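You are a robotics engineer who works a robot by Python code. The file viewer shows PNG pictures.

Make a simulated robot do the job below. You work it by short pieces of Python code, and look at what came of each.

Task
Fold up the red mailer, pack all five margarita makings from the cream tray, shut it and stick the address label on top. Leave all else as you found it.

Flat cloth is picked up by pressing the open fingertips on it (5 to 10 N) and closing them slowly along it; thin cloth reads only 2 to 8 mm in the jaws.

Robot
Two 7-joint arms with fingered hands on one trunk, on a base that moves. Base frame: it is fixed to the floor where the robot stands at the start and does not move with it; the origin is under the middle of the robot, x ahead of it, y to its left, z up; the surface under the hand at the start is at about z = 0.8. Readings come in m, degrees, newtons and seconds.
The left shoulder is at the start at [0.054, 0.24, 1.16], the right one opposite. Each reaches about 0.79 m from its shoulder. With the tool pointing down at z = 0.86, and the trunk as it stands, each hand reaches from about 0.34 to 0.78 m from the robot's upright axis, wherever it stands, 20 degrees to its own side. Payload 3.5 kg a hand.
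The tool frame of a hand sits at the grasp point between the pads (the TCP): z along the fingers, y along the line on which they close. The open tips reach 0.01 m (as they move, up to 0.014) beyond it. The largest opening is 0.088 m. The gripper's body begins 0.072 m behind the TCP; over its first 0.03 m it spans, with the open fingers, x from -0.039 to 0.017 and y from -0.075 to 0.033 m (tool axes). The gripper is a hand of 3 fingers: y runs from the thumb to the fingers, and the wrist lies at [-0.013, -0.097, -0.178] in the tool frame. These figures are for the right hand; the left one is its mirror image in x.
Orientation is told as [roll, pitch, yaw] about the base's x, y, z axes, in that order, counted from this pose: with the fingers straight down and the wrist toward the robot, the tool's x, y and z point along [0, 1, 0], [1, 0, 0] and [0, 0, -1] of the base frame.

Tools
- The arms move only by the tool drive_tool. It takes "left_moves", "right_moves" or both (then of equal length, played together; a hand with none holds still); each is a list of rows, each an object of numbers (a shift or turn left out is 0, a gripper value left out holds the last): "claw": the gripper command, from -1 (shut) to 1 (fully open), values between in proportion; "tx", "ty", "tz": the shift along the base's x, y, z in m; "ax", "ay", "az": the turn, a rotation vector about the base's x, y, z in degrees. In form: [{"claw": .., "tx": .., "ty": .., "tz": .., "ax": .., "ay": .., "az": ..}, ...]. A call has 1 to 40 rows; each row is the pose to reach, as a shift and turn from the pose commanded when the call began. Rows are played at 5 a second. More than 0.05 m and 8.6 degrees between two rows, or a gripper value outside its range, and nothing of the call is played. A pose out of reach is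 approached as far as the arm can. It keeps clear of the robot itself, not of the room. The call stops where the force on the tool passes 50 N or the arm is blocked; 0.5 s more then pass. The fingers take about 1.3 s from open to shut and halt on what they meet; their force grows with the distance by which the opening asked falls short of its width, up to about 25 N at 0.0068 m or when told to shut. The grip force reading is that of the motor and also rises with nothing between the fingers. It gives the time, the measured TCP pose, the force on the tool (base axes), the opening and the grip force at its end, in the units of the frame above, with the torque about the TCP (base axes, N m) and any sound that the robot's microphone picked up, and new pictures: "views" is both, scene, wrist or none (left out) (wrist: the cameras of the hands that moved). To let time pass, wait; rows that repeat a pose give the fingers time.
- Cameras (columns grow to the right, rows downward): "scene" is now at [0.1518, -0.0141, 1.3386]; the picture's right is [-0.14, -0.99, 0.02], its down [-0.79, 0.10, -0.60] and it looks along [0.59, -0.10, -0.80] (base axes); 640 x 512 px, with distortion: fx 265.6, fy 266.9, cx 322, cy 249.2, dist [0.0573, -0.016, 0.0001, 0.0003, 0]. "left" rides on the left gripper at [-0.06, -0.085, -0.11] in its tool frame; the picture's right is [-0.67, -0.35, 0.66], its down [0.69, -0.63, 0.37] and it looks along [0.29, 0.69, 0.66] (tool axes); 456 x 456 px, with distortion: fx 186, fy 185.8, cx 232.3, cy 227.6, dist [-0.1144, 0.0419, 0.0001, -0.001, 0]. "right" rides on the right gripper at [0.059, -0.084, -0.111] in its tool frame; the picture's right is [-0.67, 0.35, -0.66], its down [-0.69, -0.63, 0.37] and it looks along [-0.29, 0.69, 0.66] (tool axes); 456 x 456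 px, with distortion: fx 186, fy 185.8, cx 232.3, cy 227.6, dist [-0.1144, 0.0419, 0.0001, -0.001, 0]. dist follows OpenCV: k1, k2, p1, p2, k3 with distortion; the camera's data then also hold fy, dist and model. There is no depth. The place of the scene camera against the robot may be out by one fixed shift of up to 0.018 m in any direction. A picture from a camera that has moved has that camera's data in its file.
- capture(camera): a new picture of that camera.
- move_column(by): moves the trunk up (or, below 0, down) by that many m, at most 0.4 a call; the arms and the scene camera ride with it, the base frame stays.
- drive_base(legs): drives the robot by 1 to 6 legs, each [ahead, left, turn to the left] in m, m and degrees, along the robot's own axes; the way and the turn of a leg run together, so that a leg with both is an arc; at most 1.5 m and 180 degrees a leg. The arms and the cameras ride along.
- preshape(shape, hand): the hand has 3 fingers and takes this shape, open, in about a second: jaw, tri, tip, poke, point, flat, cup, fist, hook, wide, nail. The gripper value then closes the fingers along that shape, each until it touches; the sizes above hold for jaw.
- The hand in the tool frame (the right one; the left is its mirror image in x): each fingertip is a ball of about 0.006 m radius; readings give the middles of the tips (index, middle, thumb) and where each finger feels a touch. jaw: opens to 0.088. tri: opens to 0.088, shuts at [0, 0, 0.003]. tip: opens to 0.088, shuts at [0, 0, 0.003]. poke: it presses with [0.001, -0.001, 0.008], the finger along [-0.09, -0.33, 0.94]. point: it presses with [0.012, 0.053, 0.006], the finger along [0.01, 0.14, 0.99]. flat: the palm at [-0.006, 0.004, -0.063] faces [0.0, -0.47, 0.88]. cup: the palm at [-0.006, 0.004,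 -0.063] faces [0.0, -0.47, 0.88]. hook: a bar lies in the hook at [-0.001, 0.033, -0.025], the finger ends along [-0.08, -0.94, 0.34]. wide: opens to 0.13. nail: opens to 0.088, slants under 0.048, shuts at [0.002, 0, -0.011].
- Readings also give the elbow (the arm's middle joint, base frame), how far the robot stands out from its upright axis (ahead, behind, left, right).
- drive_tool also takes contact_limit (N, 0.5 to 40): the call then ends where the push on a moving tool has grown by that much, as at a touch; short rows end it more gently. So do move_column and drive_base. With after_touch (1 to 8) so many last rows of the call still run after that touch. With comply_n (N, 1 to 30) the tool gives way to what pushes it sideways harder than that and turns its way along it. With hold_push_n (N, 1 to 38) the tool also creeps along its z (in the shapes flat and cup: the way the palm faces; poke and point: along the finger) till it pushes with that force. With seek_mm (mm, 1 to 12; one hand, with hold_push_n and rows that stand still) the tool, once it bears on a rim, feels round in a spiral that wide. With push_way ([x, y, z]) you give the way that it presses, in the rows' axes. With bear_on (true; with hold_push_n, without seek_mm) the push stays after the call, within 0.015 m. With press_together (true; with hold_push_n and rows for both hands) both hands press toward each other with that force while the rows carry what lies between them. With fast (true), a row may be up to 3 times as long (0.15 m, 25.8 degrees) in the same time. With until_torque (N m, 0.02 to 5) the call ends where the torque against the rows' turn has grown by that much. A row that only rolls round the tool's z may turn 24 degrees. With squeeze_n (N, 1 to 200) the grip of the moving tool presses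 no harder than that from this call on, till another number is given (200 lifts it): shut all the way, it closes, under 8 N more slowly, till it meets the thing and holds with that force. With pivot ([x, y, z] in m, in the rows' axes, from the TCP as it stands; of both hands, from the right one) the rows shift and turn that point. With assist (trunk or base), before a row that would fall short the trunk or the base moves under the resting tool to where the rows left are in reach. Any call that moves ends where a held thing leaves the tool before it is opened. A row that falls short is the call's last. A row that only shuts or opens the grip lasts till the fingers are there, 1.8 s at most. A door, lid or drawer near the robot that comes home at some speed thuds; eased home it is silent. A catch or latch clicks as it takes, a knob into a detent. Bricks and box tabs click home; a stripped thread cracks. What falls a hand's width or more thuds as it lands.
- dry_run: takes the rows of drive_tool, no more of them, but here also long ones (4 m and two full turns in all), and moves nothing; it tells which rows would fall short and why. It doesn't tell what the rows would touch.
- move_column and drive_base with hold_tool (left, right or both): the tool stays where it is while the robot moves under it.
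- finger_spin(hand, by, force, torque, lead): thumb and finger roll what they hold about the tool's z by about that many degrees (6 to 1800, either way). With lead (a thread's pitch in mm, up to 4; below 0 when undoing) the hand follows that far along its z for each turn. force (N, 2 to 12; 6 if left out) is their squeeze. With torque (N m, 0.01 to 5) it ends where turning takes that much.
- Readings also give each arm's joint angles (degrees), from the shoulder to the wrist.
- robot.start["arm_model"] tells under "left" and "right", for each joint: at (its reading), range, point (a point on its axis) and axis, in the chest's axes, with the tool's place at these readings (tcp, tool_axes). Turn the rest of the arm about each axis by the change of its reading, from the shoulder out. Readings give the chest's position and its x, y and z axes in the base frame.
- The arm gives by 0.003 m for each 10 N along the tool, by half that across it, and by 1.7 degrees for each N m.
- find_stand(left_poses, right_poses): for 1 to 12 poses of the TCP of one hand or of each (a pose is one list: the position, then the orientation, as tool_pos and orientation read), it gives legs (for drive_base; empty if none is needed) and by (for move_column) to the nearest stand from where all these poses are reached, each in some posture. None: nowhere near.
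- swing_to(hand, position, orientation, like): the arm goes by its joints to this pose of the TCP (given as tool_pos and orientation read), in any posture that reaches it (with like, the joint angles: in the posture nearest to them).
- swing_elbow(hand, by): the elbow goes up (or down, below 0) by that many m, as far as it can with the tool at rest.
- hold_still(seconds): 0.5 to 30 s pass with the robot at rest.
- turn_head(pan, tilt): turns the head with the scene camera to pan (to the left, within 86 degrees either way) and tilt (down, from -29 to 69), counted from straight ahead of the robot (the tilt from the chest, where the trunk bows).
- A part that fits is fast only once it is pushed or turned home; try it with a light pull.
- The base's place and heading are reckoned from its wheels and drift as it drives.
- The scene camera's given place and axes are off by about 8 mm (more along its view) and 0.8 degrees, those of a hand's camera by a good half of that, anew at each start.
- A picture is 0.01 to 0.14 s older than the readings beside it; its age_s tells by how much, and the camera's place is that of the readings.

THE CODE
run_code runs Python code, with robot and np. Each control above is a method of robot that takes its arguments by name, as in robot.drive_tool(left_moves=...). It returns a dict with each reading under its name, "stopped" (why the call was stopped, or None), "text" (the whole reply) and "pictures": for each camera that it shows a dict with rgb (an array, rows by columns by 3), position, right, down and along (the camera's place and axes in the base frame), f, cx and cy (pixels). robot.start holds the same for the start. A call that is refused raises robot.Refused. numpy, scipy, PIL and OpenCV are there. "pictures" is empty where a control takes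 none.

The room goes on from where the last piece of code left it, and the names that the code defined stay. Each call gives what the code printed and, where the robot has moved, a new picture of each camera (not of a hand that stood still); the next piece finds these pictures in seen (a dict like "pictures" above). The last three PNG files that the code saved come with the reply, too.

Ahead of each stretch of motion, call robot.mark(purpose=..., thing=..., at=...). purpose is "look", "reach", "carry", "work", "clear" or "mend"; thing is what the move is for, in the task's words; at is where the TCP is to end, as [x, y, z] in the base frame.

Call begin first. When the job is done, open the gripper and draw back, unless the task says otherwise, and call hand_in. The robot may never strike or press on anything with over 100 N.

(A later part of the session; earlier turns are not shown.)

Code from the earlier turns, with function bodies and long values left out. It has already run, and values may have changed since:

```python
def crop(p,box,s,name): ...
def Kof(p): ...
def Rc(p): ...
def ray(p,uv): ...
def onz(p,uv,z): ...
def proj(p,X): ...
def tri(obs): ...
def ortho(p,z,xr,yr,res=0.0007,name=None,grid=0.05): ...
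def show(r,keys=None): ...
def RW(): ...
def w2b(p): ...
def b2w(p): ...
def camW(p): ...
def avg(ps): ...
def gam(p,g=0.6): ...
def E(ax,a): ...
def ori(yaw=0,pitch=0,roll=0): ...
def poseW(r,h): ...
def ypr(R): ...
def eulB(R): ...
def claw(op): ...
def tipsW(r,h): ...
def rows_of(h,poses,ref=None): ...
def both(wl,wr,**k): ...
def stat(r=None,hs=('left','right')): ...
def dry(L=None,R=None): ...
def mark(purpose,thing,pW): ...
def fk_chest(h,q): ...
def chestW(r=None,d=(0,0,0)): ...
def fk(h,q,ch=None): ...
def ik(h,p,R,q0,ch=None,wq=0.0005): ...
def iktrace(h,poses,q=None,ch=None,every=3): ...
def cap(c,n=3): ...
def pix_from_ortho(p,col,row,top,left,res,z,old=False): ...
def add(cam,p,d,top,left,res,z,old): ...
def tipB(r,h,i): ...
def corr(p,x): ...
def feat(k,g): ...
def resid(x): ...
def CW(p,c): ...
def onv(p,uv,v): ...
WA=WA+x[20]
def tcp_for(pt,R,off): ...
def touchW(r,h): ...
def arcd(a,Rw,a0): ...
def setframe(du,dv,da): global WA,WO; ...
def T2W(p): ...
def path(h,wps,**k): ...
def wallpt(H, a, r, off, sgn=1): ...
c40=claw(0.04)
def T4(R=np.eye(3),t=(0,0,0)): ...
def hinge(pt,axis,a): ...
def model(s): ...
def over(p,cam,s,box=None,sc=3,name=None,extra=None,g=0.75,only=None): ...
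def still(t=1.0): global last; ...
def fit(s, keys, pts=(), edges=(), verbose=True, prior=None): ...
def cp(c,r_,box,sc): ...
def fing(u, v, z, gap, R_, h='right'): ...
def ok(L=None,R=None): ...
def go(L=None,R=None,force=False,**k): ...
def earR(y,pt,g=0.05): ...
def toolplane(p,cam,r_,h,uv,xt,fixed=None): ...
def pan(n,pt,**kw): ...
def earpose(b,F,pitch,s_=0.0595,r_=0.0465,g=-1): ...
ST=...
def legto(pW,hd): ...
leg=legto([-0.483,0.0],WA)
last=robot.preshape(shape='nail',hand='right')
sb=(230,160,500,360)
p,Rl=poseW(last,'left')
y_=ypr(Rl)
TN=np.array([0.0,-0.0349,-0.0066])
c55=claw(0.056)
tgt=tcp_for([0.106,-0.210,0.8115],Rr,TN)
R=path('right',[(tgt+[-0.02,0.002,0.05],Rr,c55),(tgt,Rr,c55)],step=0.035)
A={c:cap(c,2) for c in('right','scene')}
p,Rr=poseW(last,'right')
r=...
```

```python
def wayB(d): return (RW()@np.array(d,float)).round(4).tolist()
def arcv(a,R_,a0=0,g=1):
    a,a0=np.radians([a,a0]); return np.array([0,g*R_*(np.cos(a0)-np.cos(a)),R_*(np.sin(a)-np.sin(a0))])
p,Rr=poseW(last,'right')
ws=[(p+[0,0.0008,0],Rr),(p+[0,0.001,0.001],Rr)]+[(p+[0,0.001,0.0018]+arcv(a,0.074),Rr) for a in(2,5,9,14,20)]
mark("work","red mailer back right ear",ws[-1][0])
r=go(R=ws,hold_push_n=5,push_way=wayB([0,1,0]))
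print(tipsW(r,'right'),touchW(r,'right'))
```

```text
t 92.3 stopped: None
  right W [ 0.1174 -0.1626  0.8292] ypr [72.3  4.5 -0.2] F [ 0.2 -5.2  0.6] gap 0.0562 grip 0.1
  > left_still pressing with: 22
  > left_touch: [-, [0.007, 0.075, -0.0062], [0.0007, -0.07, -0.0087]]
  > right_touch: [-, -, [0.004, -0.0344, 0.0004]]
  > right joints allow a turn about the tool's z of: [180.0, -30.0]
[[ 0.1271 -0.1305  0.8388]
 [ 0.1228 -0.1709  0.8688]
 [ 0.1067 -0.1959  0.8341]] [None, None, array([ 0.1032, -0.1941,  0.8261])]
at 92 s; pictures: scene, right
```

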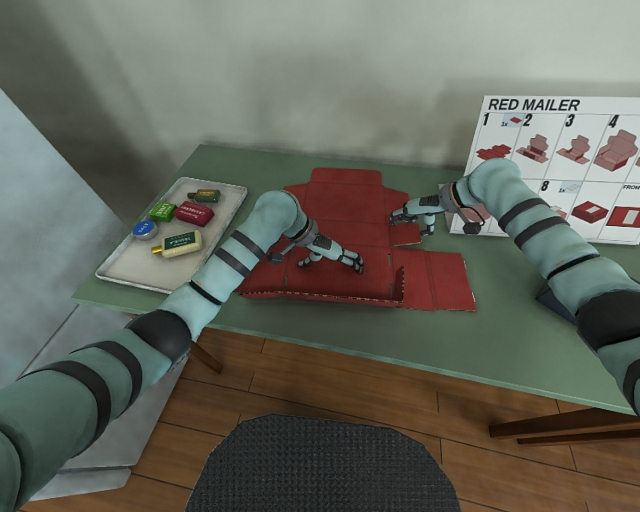

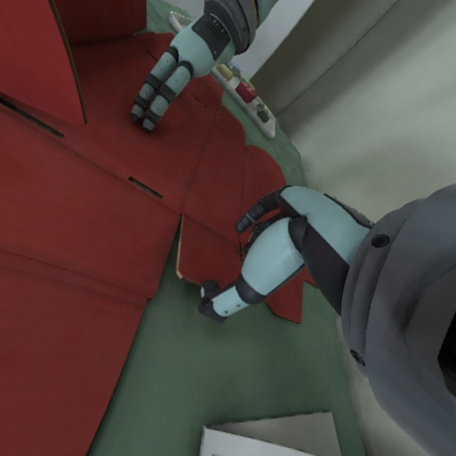

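```python
p,Rr=poseW(last,'right')
ws=[(p+arcv(a,0.074,19.5)+[0,-0.0012*(a-19.5)/50,-0.002*(a-19.5)/50],Rr) for a in(24,31,39,47,55,63,70)]
mark("work","red mailer back right ear",ws[-1][0])
r=go(R=ws,hold_push_n=4.5,push_way=wayB([0,np.cos(0.75),-np.sin(0.75)]))
print(tipsW(r,'right'),touchW(r,'right'))
```

```text
t 94.2 stopped: None
  right W [ 0.1161 -0.1172  0.874 ] ypr [72.2  4.6 -0.2] F [0.2 1.3 0.1] gap 0.0561 grip 0.0
  > left_still pressing with: 22
  > left_touch: [-, [0.0063, 0.0751, -0.0057], [0.0004, -0.0708, -0.0089]]
  > right joints allow a turn about the tool's z of: [170.0, -40.0]
[[ 0.1259 -0.0851  0.8836]
 [ 0.1215 -0.1255  0.9135]
 [ 0.1048 -0.1489  0.8785]] None
at 94 s; pictures: scene, right
```

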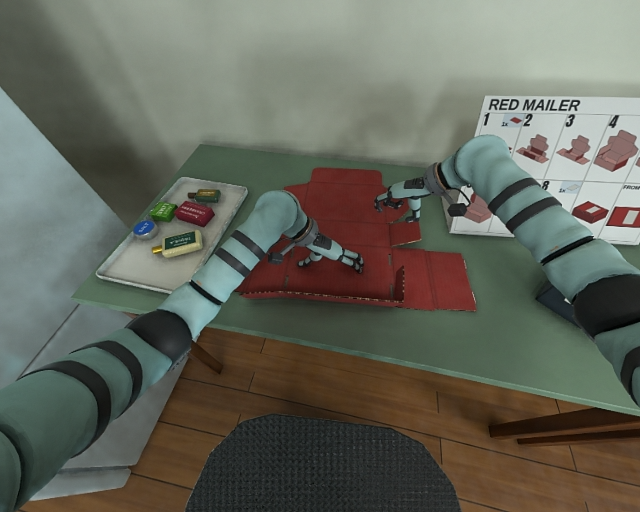

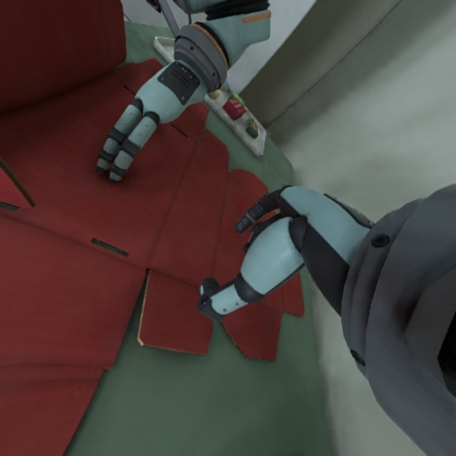

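```python
A={c:cap(c,2) for c in('right','scene')}
ST=fit(ST,['BR'],pts=[(A['right'],'right','BR',2,(207,352))],edges=[(A['right'],'right','BR',1,2,(170,349.5)),(A['right'],'right','BR',0,1,(143,305))])
over(A['right'],'right',ST,name='c.png',box=(60,200,320,456),sc=4);
```

```text
{'BR': 29.698} res [-0.5  0.9  1.8 -0.7]
at 94 s; pictures: c.png
```

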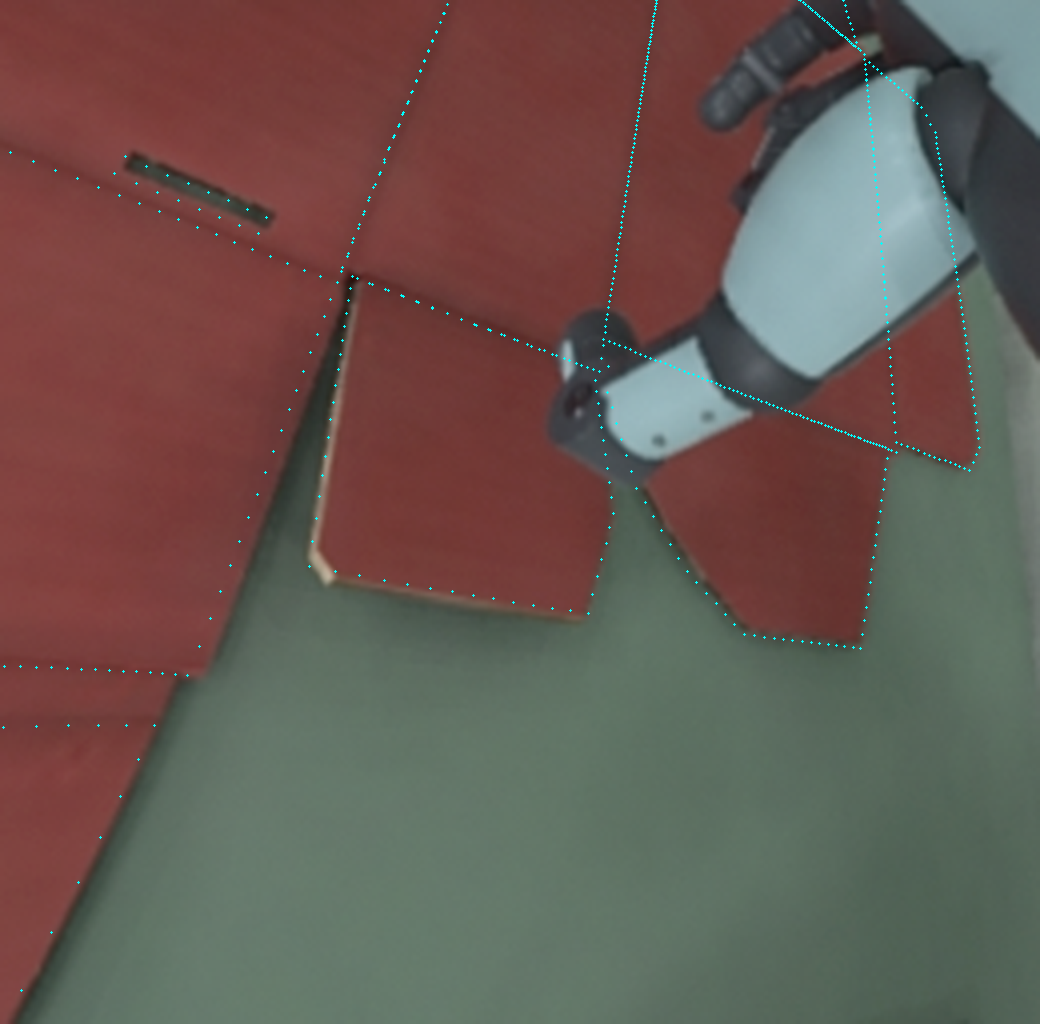

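```python
TH=np.array([0.0007,-0.0266,-0.0115])
def earB(a,r_,off,u=0.11,g=-1):  # point outside a back ear (back wall flat)
    t=np.radians(a); return np.array([u,g*(0.123+r_*np.cos(t)+off*np.sin(t)),0.8015+r_*np.sin(t)-off*np.cos(t)])
def thp(pt,yaw,pitch,c=c40,off=TH): R_=ori(yaw,pitch); return (tcp_for(pt,R_,off),R_,c)
ws=[thp([0.108,-0.178,0.874],73,9),thp([0.11,-0.203,0.856],74,14),thp([0.11,-0.205,0.832],75,16),thp([0.11,-0.194,0.8245],75,16)]
for a in(30,42,56,71,86,101,116,130,141,148): ws.append(thp(earB(a,0.064,0.0085),75,16-12*(a-30)/118))
mark("work","red mailer back right ear",ws[-1][0])
r=go(R=ws); print(tipsW(r,'right'),touchW(r,'right')); still(2)
A={c:cap(c,2) for c in('right','scene')}
ST['BR']=148
over(A['right'],'right',ST,name='c.png',box=(60,150,340,400),sc=4);
```

```text
t 97.5 stopped: None
  right W [ 0.1208 -0.05    0.8337] ypr [74.8  4.6  0.2] F [ 0.  -0.3 -0.1] gap 0.0406 grip 0.0
  > left_still pressing with: 22
  > left_touch: [-, [0.0075, 0.0749, -0.0054], [-0.0009, -0.0708, -0.0093]]
  > right_touch: [-, -, [0.0068, -0.0235, -0.0062]]
  > right joints allow a turn about the tool's z of: [150.0, -20.0]
[[ 0.1265 -0.0252  0.8472]
 [ 0.127  -0.0582  0.8726]
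 [ 0.1126 -0.075   0.8421]] [None, None, array([ 0.108 , -0.0713,  0.838 ])]
t 99.5 {'left': array([-2.33,  1.07, 21.72]), 'right': array([ 0.22, -0.44,  0.62])} torque R [-0.02   0.009  0.02 ]
at 100 s; pictures: scene, right, c.png
```

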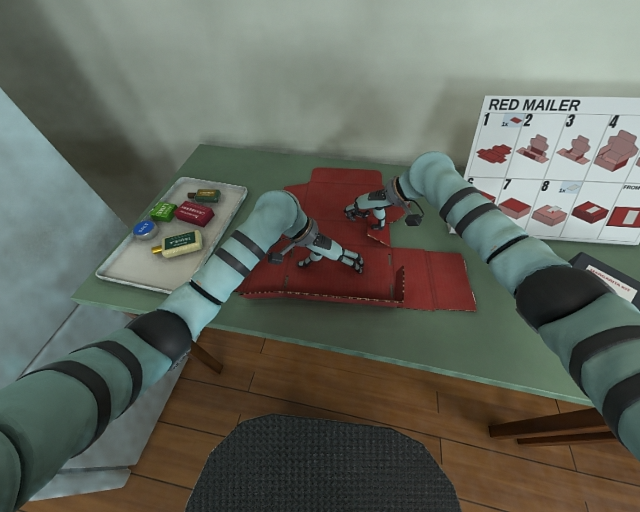

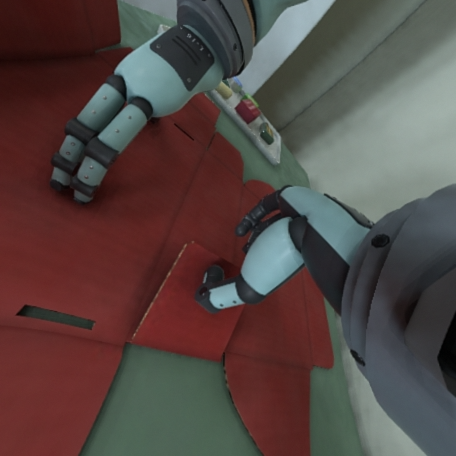

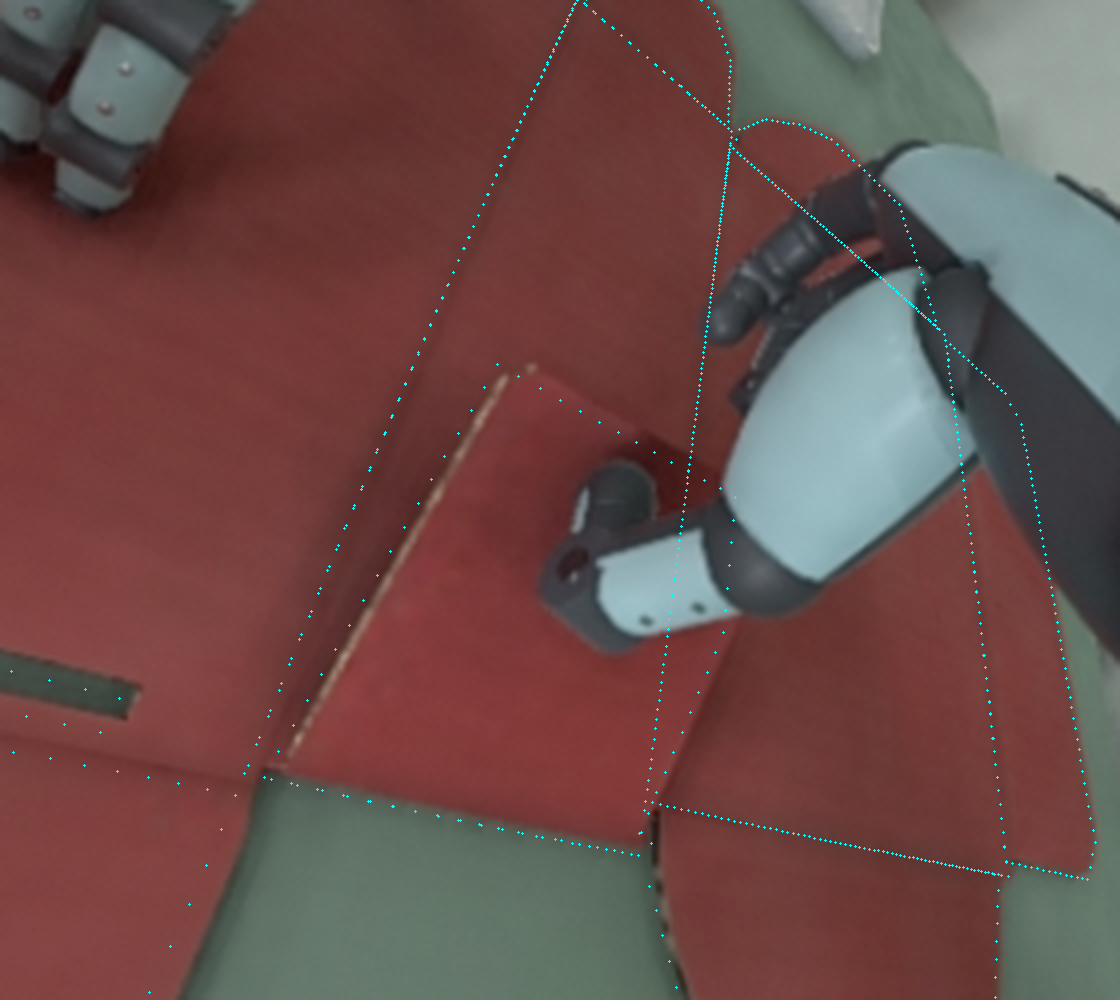

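```python
r=go(R=[thp(earB(153,0.064,0.0085),75,4),thp(earB(157,0.064,0.0085),75,4)],contact_limit=4); print(touchW(r,'right')); still(1.0)
ws=[thp(earB(a,0.064,0.0085),75,4) for a in(148,133,116,100,86,76)]
ws+=[thp([0.108,-0.156,0.884],74,4),thp([0.10,-0.158,0.905],72,3)]
mark("clear","red mailer back right ear",ws[-1][0])
r=go(R=ws)
A={c:cap(c,2) for c in('right','scene')}
ST['BR']=85
over(A['right'],'right',ST,name='c.png',sc=2); over(A['scene'],'scene',ST,box=sb,name='a.png',sc=4);
```

```text
t 100.5 stopped: None
  right W [ 0.1162 -0.0396  0.8234] ypr [74.9  3.6 -0.1] F [-0.8 -0.5  0.1] gap 0.042 grip 0.0
  > left_still pressing with: 22
  > left_touch: [-, [0.0065, 0.0745, -0.006], [-0.0015, -0.0707, -0.0084]]
  > right_touch: [-, -, [0.0023, -0.0236, -0.0045]]
  > right joints allow a turn about the tool's z of: [150.0, -20.0]
[None, None, array([ 0.1078, -0.062 ,  0.8264])]
t 101.5 {'left': array([-1.05,  0.94, 22.01]), 'right': array([-0.19, -0.37,  0.51])} torque R [-0.04   0.008 -0.01 ]
t 103.5 stopped: None
  right W [ 0.1099 -0.1322  0.8935] ypr [72.3  2.8  0.2] F [-0.2 -0.2  0. ] gap 0.0419 grip 0.1
  > left_still pressing with: 22
  > left_touch: [-, [0.0067, 0.0747, -0.0052], [-0.0011, -0.0712, -0.0092]]
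  > right joints allow a turn about the tool's z of: [170.0, -40.0]
at 103 s; pictures: scene, right, c.png, a.png
```

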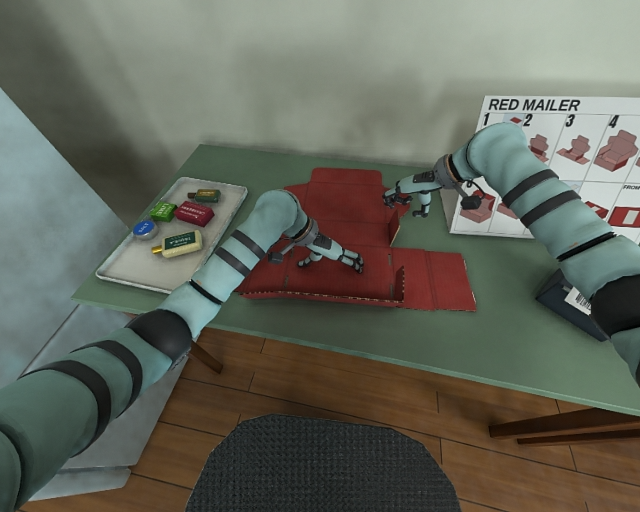

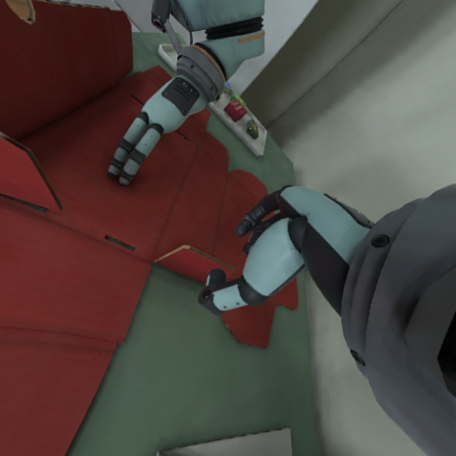

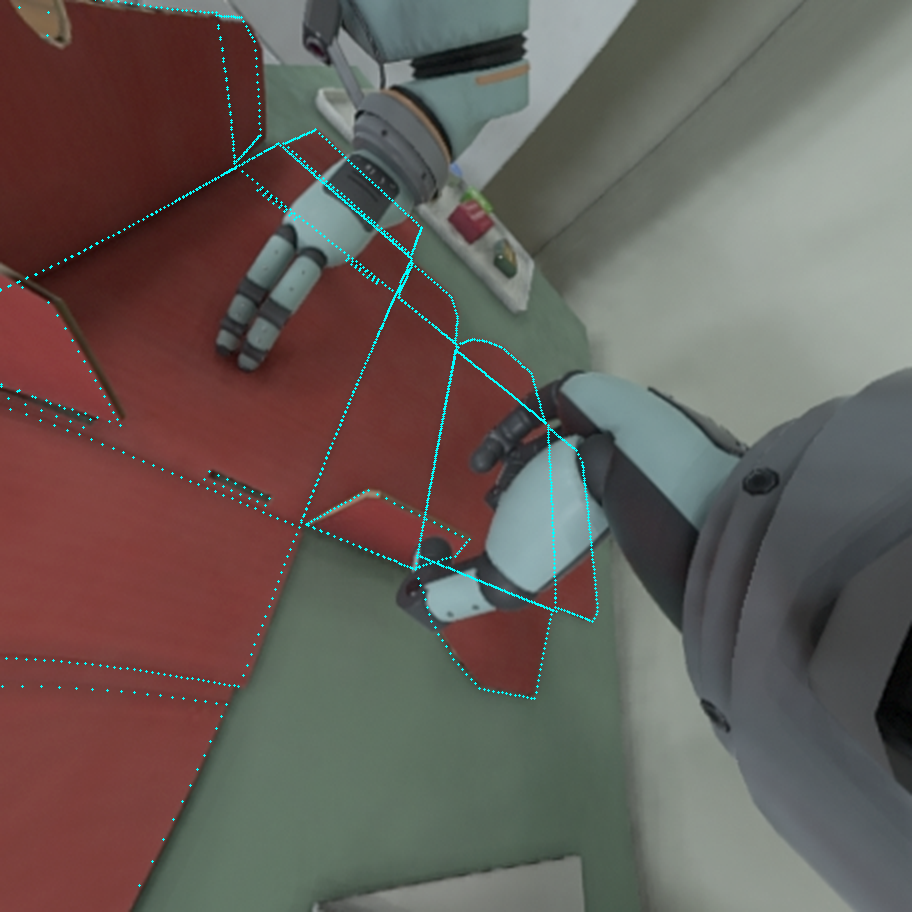

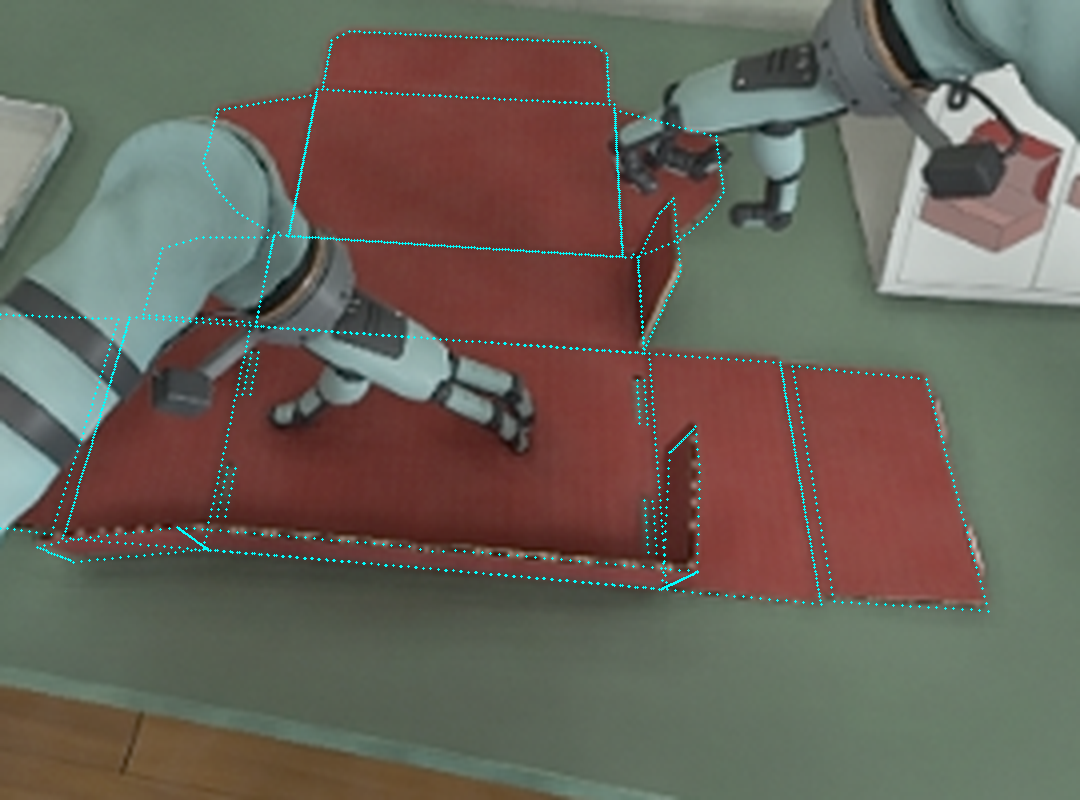

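```python
Rr=ori(75,5); tgt=tcp_for([0.0,-0.301,0.8115],Rr,TN)
mark("reach","red mailer right side wall",tgt)
R=path('right',[([0.075,-0.215,0.893],ori(73,4),c55),(tgt+[0.008,0.004,0.03],Rr,c55),(tgt,Rr,c55)],step=0.04)
r=go(R=R); print(tipsW(r,'right'),r['right_fingertips'])
A={c:cap(c,2) for c in('right','scene')}
over(A['right'],'right',ST,name='c.png',box=(80,170,330,400),sc=4,extra=tipsW(last,'right'));
```

```text
t 105.9 stopped: None
  right W [ 0.0066 -0.2697  0.8105] ypr [74.6  5.1 -0.4] F [ 0.1 -0.5 -0.3] gap 0.0561 grip 0.1
  > left_still pressing with: 22
  > left_touch: [-, [0.0071, 0.0752, -0.0064], [-0.0004, -0.0705, -0.0105]]
  > right joints allow a turn about the tool's z of: [200.0, -200.0]
[[ 0.0151 -0.2375  0.8194]
 [ 0.0123 -0.2781  0.8494]
 [-0.0027 -0.3041  0.8141]] [[0.0003, 0.0339, -0.0059], [-0.008, -0.0032, -0.0393], [-0.0002, -0.0352, -0.0068]]
at 106 s; pictures: scene, right, c.png
```

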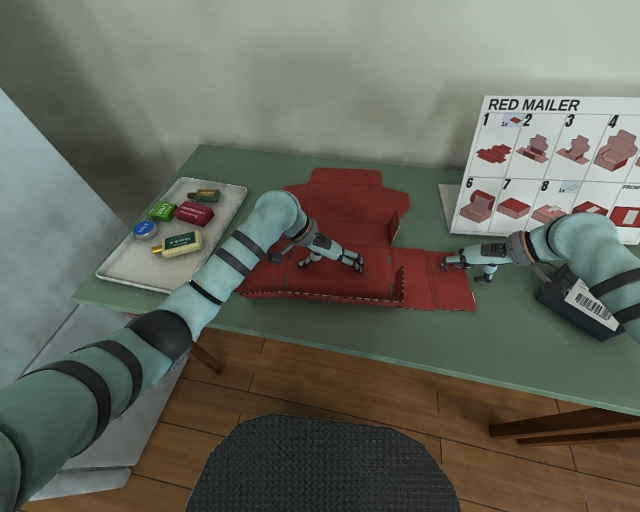

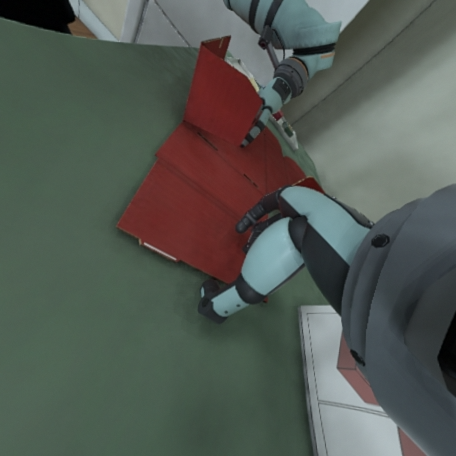

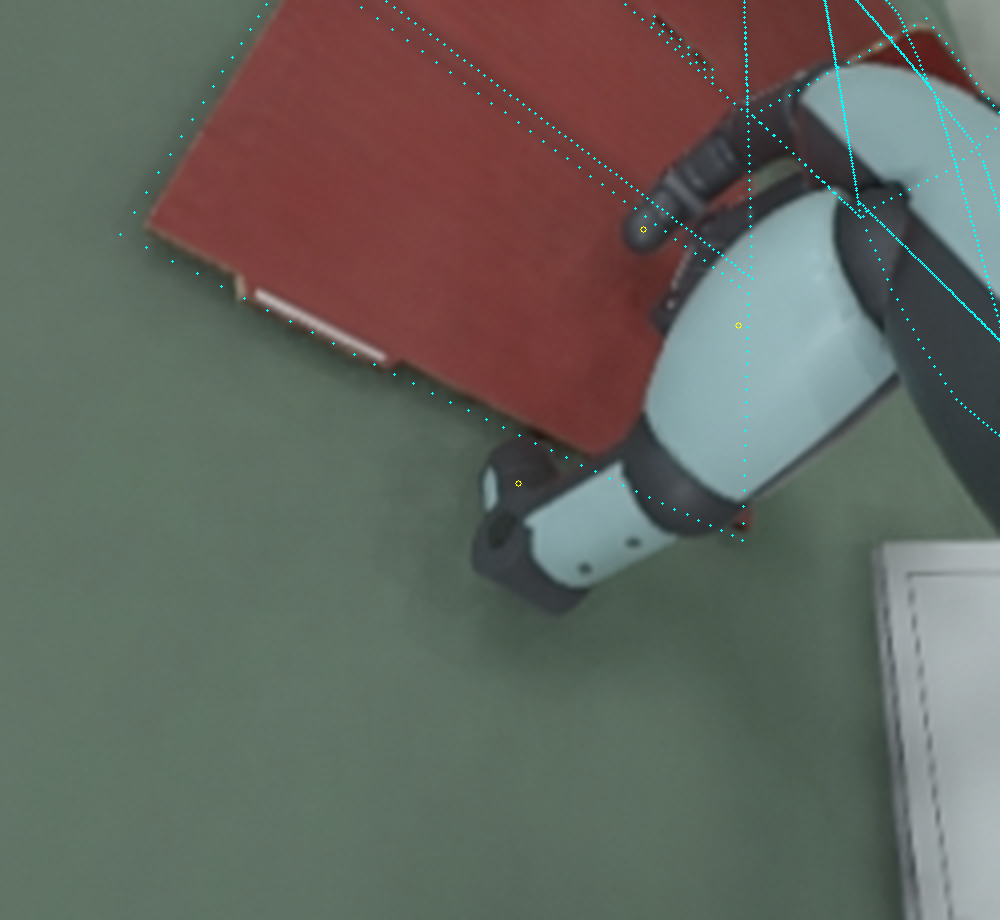

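```python
p,Rr=poseW(last,'right')
mark("work","red mailer right side wall",p+[0,0.019,-0.007])
r=go(R=[(p+[0,0.002,-0.005],Rr),(p+[0,0.006,-0.007],Rr),(p+[0,0.011,-0.007],Rr),(p+[0,0.0155,-0.007],Rr),(p+[0,0.0185,-0.007],Rr)],hold_push_n=2.5,push_way=[0,0,-1])
print(tipsW(r,'right'),touchW(r,'right'))
```

```text
t 107.4 stopped: None
  right W [ 0.0054 -0.2532  0.8046] ypr [74.7  4.8 -0.4] F [ 0.9 -7.8  6.3] gap 0.0565 grip 0.0
  > left_still pressing with: 22
  > left_touch: [-, [0.0069, 0.074, -0.0058], [-0.0006, -0.071, -0.0105]]
  > right_touch: [-, -, [-0.0007, -0.0349, -0.0013]]
  > right joints allow a turn about the tool's z of: [180.0, -200.0]
[[ 0.0139 -0.221   0.8133]
 [ 0.0112 -0.2615  0.8435]
 [-0.0035 -0.2896  0.8081]] [None, None, array([-0.0031, -0.287 ,  0.803 ])]
at 107 s; pictures: scene, right
```

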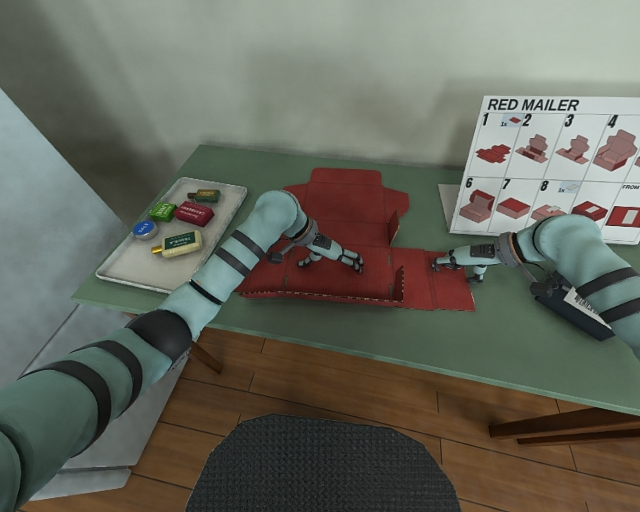

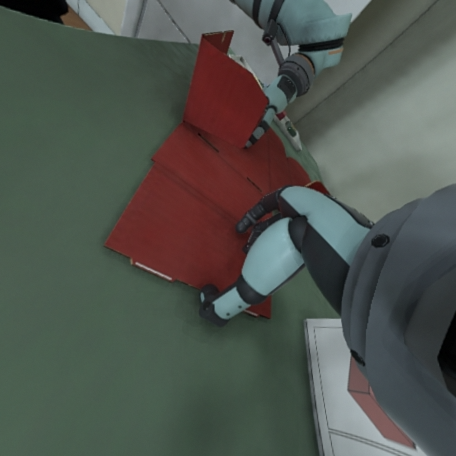

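```python
p,Rr=poseW(last,'right')
ws=[(p+[0,0,0.002],Rr),(p+[0,0,0.004],Rr)]+[(p+[0,0,0.004]+arcv(a,0.08),Rr) for a in(2,5,9,14,20,26)]
mark("work","red mailer right side wall",ws[-1][0])
r=go(R=ws,hold_push_n=7.5,push_way=wayB([0,np.cos(0.1),-np.sin(0.1)]))
print(tipsW(r,'right'),touchW(r,'right'))
```

```text
t 109.5 stopped: None
  right W [ 0.0066 -0.2491  0.841 ] ypr [74.9  4.9 -0.5] F [ 1.4 -7.1  1.4] gap 0.0556 grip 0.0
  > left_still pressing with: 22
  > left_touch: [-, [0.0071, 0.0749, -0.0057], [-0.0004, -0.071, -0.0084]]
  > right_touch: [-, -, [0.0052, -0.0323, -0.0005]]
  > right joints allow a turn about the tool's z of: [180.0, -210.0]
[[ 0.0149 -0.2169  0.8498]
 [ 0.0122 -0.2575  0.88  ]
 [-0.0028 -0.2828  0.8459]] [None, None, array([-0.0068, -0.2789,  0.8387])]
at 110 s; pictures: scene, right
```

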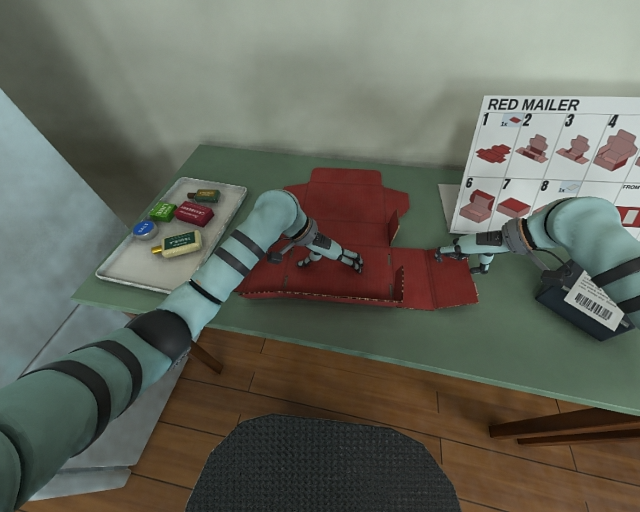

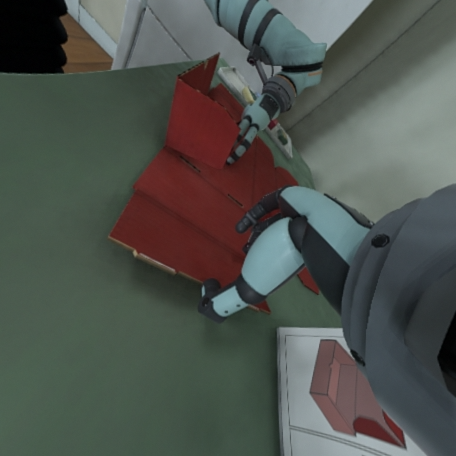

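```python
p,Rr=poseW(last,'right')
ws=[(p+arcv(a,0.079,27)+[0,-0.0015*(a-27)/38,-0.003*(a-27)/38],Rr) for a in(31,37,44,51,58,65)]
mark("work","red mailer right side wall",ws[-1][0])
r=go(R=ws,hold_push_n=6.5,push_way=wayB([0,np.cos(0.72),-np.sin(0.72)]))
print(tipsW(r,'right'),touchW(r,'right'))
```

```text
t 111.2 stopped: None
  right W [ 0.0063 -0.2116  0.8752] ypr [74.8  5.3 -0. ] F [-0.1 -0.8  0. ] gap 0.0565 grip 0.1
  > left_still pressing with: 22
  > left_touch: [-, [0.0065, 0.0751, -0.0055], [-0.0003, -0.0714, -0.0092]]
  > right joints allow a turn about the tool's z of: [130.0, -220.0]
[[ 0.0147 -0.1795  0.8842]
 [ 0.0122 -0.2203  0.914 ]
 [-0.0043 -0.2427  0.8796]] None
at 111 s; pictures: scene, right
```

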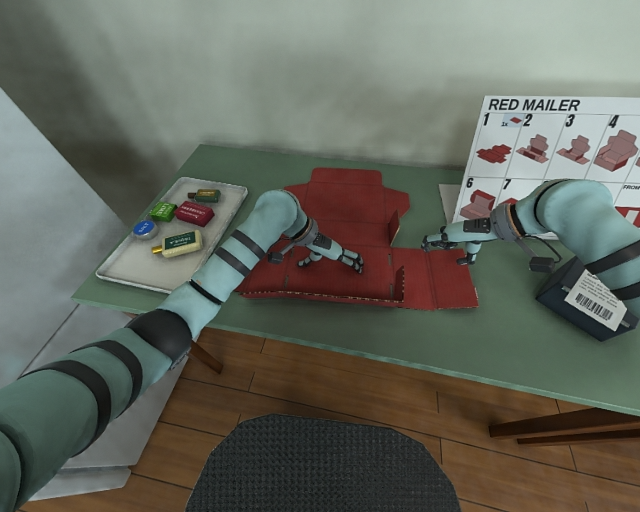

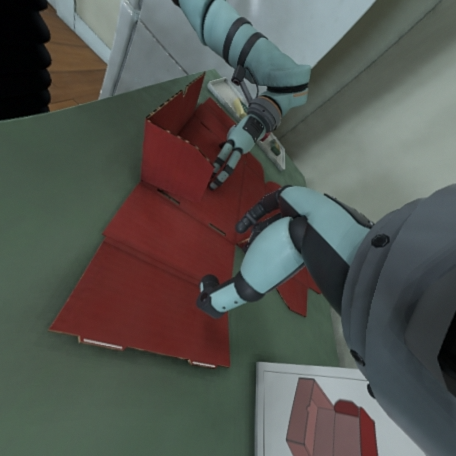

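```python
_model=model
src_IE=0.2865
def model(s):
    out=_model(s); T=_model.T if hasattr(_model,'T') else None
    return out
del model
def model(s):
    B=T4(E('z',s['a']),(s['u'],s['v'],0.8015)); out={}; Tm={}
    def add(n,M,pts): Tm[n]=M; out[n]=(np.c_[np.array(pts,float),np.zeros(len(pts)),np.ones(len(pts))]@M.T)[:,:3]
    add('base',B,[(-.079,-.126),(-.079,.126),(.079,.126),(.079,-.126)])
    F=B@hinge((-.079,0,0),(0,1,0),s['F']); add('F',F,[(-.079,-.123),(-.158,-.123),(-.158,-.011),(-.148,0),(-.158,.011),(-.158,.123),(-.079,.123)])
    K=B@hinge((.079,0,0),(0,-1,0),s['B']); add('B',K,[(.079,-.123),(.159,-.123),(.159,.123),(.079,.123)])
    Ld=K@hinge((.159,0,0),(0,-1,0),s['lid']); add('lid',Ld,[(.159,-.113),(.313,-.113),(.313,.113),(.159,.113)])
    Tk=Ld@hinge((.313,0,0),(0,-1,0),s['tuck']); add('tuck',Tk,[(.313,-.109),(.373,-.109),(.386,-.096),(.386,.096),(.373,.109),(.313,.109)])
    for n,g in(('L',1),('R',-1)):
        add('d'+n,Ld@hinge((0,g*.113,0),(g,0,0),s['d'+n]),[(.161,g*.113),(.163,g*.128),(.178,g*.152),(.2,g*.171),(.225,g*.185),(.283,g*.185),(.307,g*.113)])
        add('F'+n,F@hinge((0,g*.123,0),(g,0,0),s['F'+n]),[(-.082,g*.123),(-.082,g*.197),(-.14,g*.197),(-.153,g*.171),(-.157,g*.123)])
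        add('B'+n,K@hinge((0,g*.123,0),(g,0,0),s['B'+n]),[(.082,g*.123),(.082,g*.197),(.14,g*.197),(.153,g*.171),(.157,g*.123)])
        S=B@hinge((0,g*.126,0),(g,0,0),s['S'+n]); add('S'+n,S,[(-.079,g*.126),(-.079,g*.205),(.079,g*.205),(.079,g*.126)])
        T=S@hinge((0,g*.205,0),(g,0,0),s['T'+n]); add('T'+n,T,[(-.076,g*.205),(-.076,g*.212),(.076,g*.212),(.076,g*.205)])
        add('I'+n,T@hinge((0,g*.212,0),(g,0,0),s['I'+n]),[(-.076,g*.212),(-.073,g*.2875),(.073,g*.2875),(.076,g*.212)])
        for m,h in(('a',1),('b',-1)): add('slot'+n+m,B,[(h*.026,g*.1175),(h*.058,g*.1175),(h*.058,g*.122),(h*.026,g*.122)])
    model.T=Tm
    return out
A={c:cap(c,2) for c in('right','scene')}
ST.update(TR=10,IR=10)
ST=fit(ST,['TR','IR','SR'],pts=[(A['right'],'right','IR',1,(50,329.5)),(A['right'],'right','IR',2,(230,366)),(A['right'],'right','SR',1,(103,233)),(A['scene'],'scene','IR',1,(479.5,307))],prior={'TR':0.05,'IR':0.05})
over(A['right'],'right',ST,name='c.png',box=(20,130,320,400),sc=4); over(A['scene'],'scene',ST,box=sb,name='a.png',sc=4);
```

```text
{'TR': 7.4403, 'IR': 7.9791, 'SR': 0.739} res [-2.5 -1.5  0.1 -0.4 -0.2 -0.1 -0.4 -0.3]
at 111 s; pictures: c.png, a.png
```

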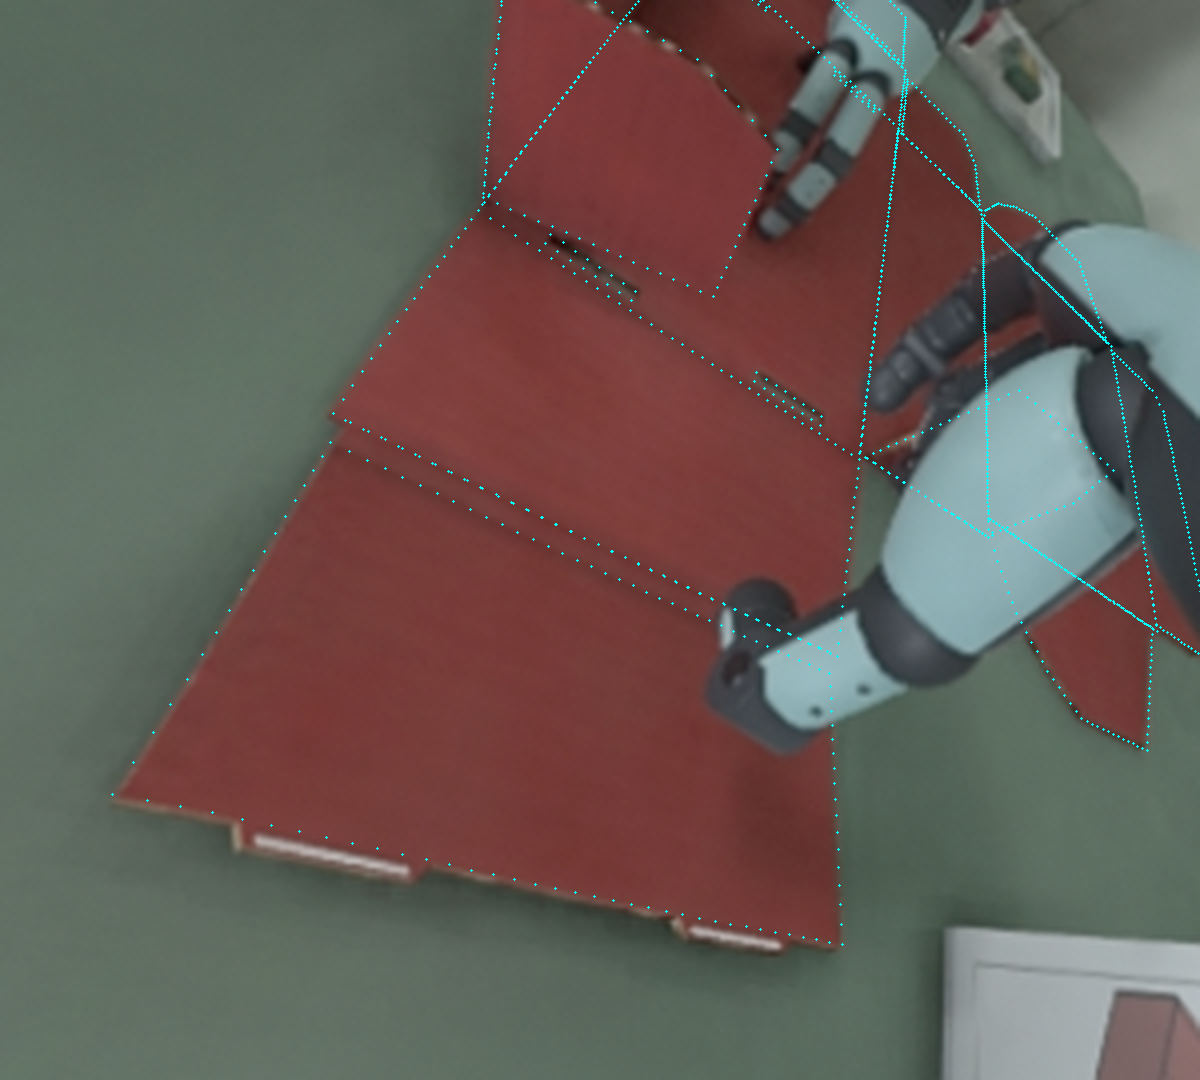

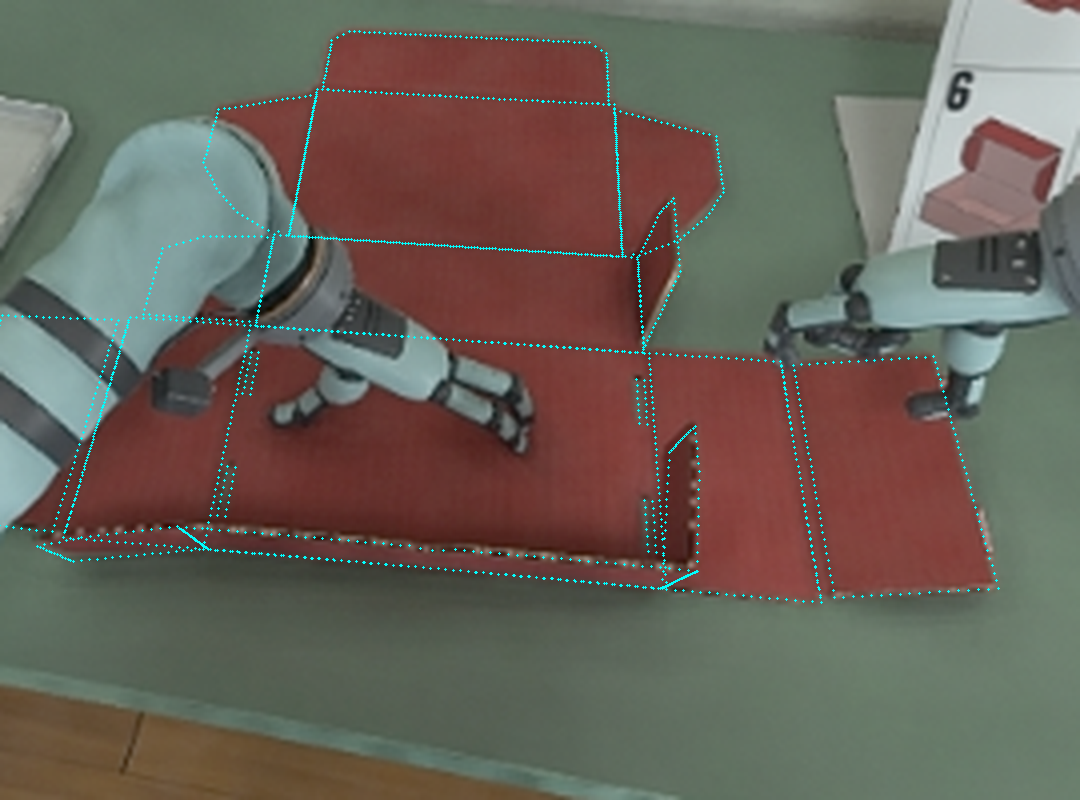

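```python
def sidept(phi,gam,r_,off,u=0.0,g=-1):
    a,b,c=np.radians([phi,phi+gam/2,phi+gam])
    x=0.126+0.079*np.cos(a)+0.007*np.cos(b)+r_*np.cos(c)+off*np.sin(c); z=0.8015+0.079*np.sin(a)+0.007*np.sin(b)+r_*np.sin(c)-off*np.cos(c)
    return np.array([u,g*x,z])
ws=[thp([-0.003,-0.272,0.868],76,10),thp([-0.003,-0.298,0.846],77,14),thp([-0.003,-0.301,0.82],78,16),thp([-0.003,-0.292,0.8115],78,16),thp([-0.003,-0.278,0.8115],78,16)]
cfg=[(2,22,0.065),(6,31,0.063),(13,39,0.061),(24,45,0.06),(36,48,0.06),(48,49,0.06),(60,50,0.06),(72,50,0.06),(83,51,0.06),(91,53,0.06),(92,62,0.06)]
for ph,ga,r_ in cfg: ws.append(thp(sidept(ph,ga,r_,0.0085,-0.003),78,16-22*(ph+ga-24)/130))
print(np.array([w[0] for w in ws]).round(3))
mark("work","red mailer right side wall",ws[-1][0])
r=go(R=ws); print(tipsW(r,'right'),touchW(r,'right'))
A={c:cap(c,2) for c in('left','right','scene')}
ST.update(SR=92,TR=31,IR=31)
over(A['right'],'right',ST,name='c.png',sc=2); over(A['left'],'left',ST,name='b.png',sc=2); over(A['scene'],'scene',ST,box=sb,name='a.png',sc=4);
```

```text
[[ 0.004 -0.245  0.861]
 [ 0.004 -0.27   0.841]
 [ 0.004 -0.273  0.816]
 [ 0.004 -0.264  0.808]
 [ 0.004 -0.25   0.808]
 [ 0.004 -0.247  0.821]
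 [ 0.004 -0.239  0.839]
 [ 0.004 -0.226  0.86 ]
 [ 0.004 -0.205  0.884]
 [ 0.003 -0.181  0.904]
 [ 0.003 -0.156  0.918]
 [ 0.003 -0.127  0.925]
 [ 0.003 -0.099  0.927]
 [ 0.003 -0.073  0.923]
 [ 0.003 -0.053  0.915]
 [ 0.003 -0.045  0.906]]
t 114.8 stopped: None
  right W [ 0.003  -0.0449  0.908 ] ypr [78.  -6.4  0.1] F [ 0.6 -1.3  0.7] gap 0.0403 grip 0.0
  > left_still pressing with: 22
  > left_touch: [-, [0.0061, 0.075, -0.0063], [-0.0009, -0.0709, -0.0093]]
  > right_touch: [-, -, [-0.002, -0.0227, -0.0056]]
  > right joints allow a turn about the tool's z of: [110.0, -90.0]
[[ 0.0077 -0.0182  0.9165]
 [ 0.0111 -0.0454  0.9474]
 [-0.003  -0.0682  0.923 ]] [None, None, array([ 0.0004, -0.0668,  0.9161])]
at 115 s; pictures: scene, right, c.png, b.png, a.png
```

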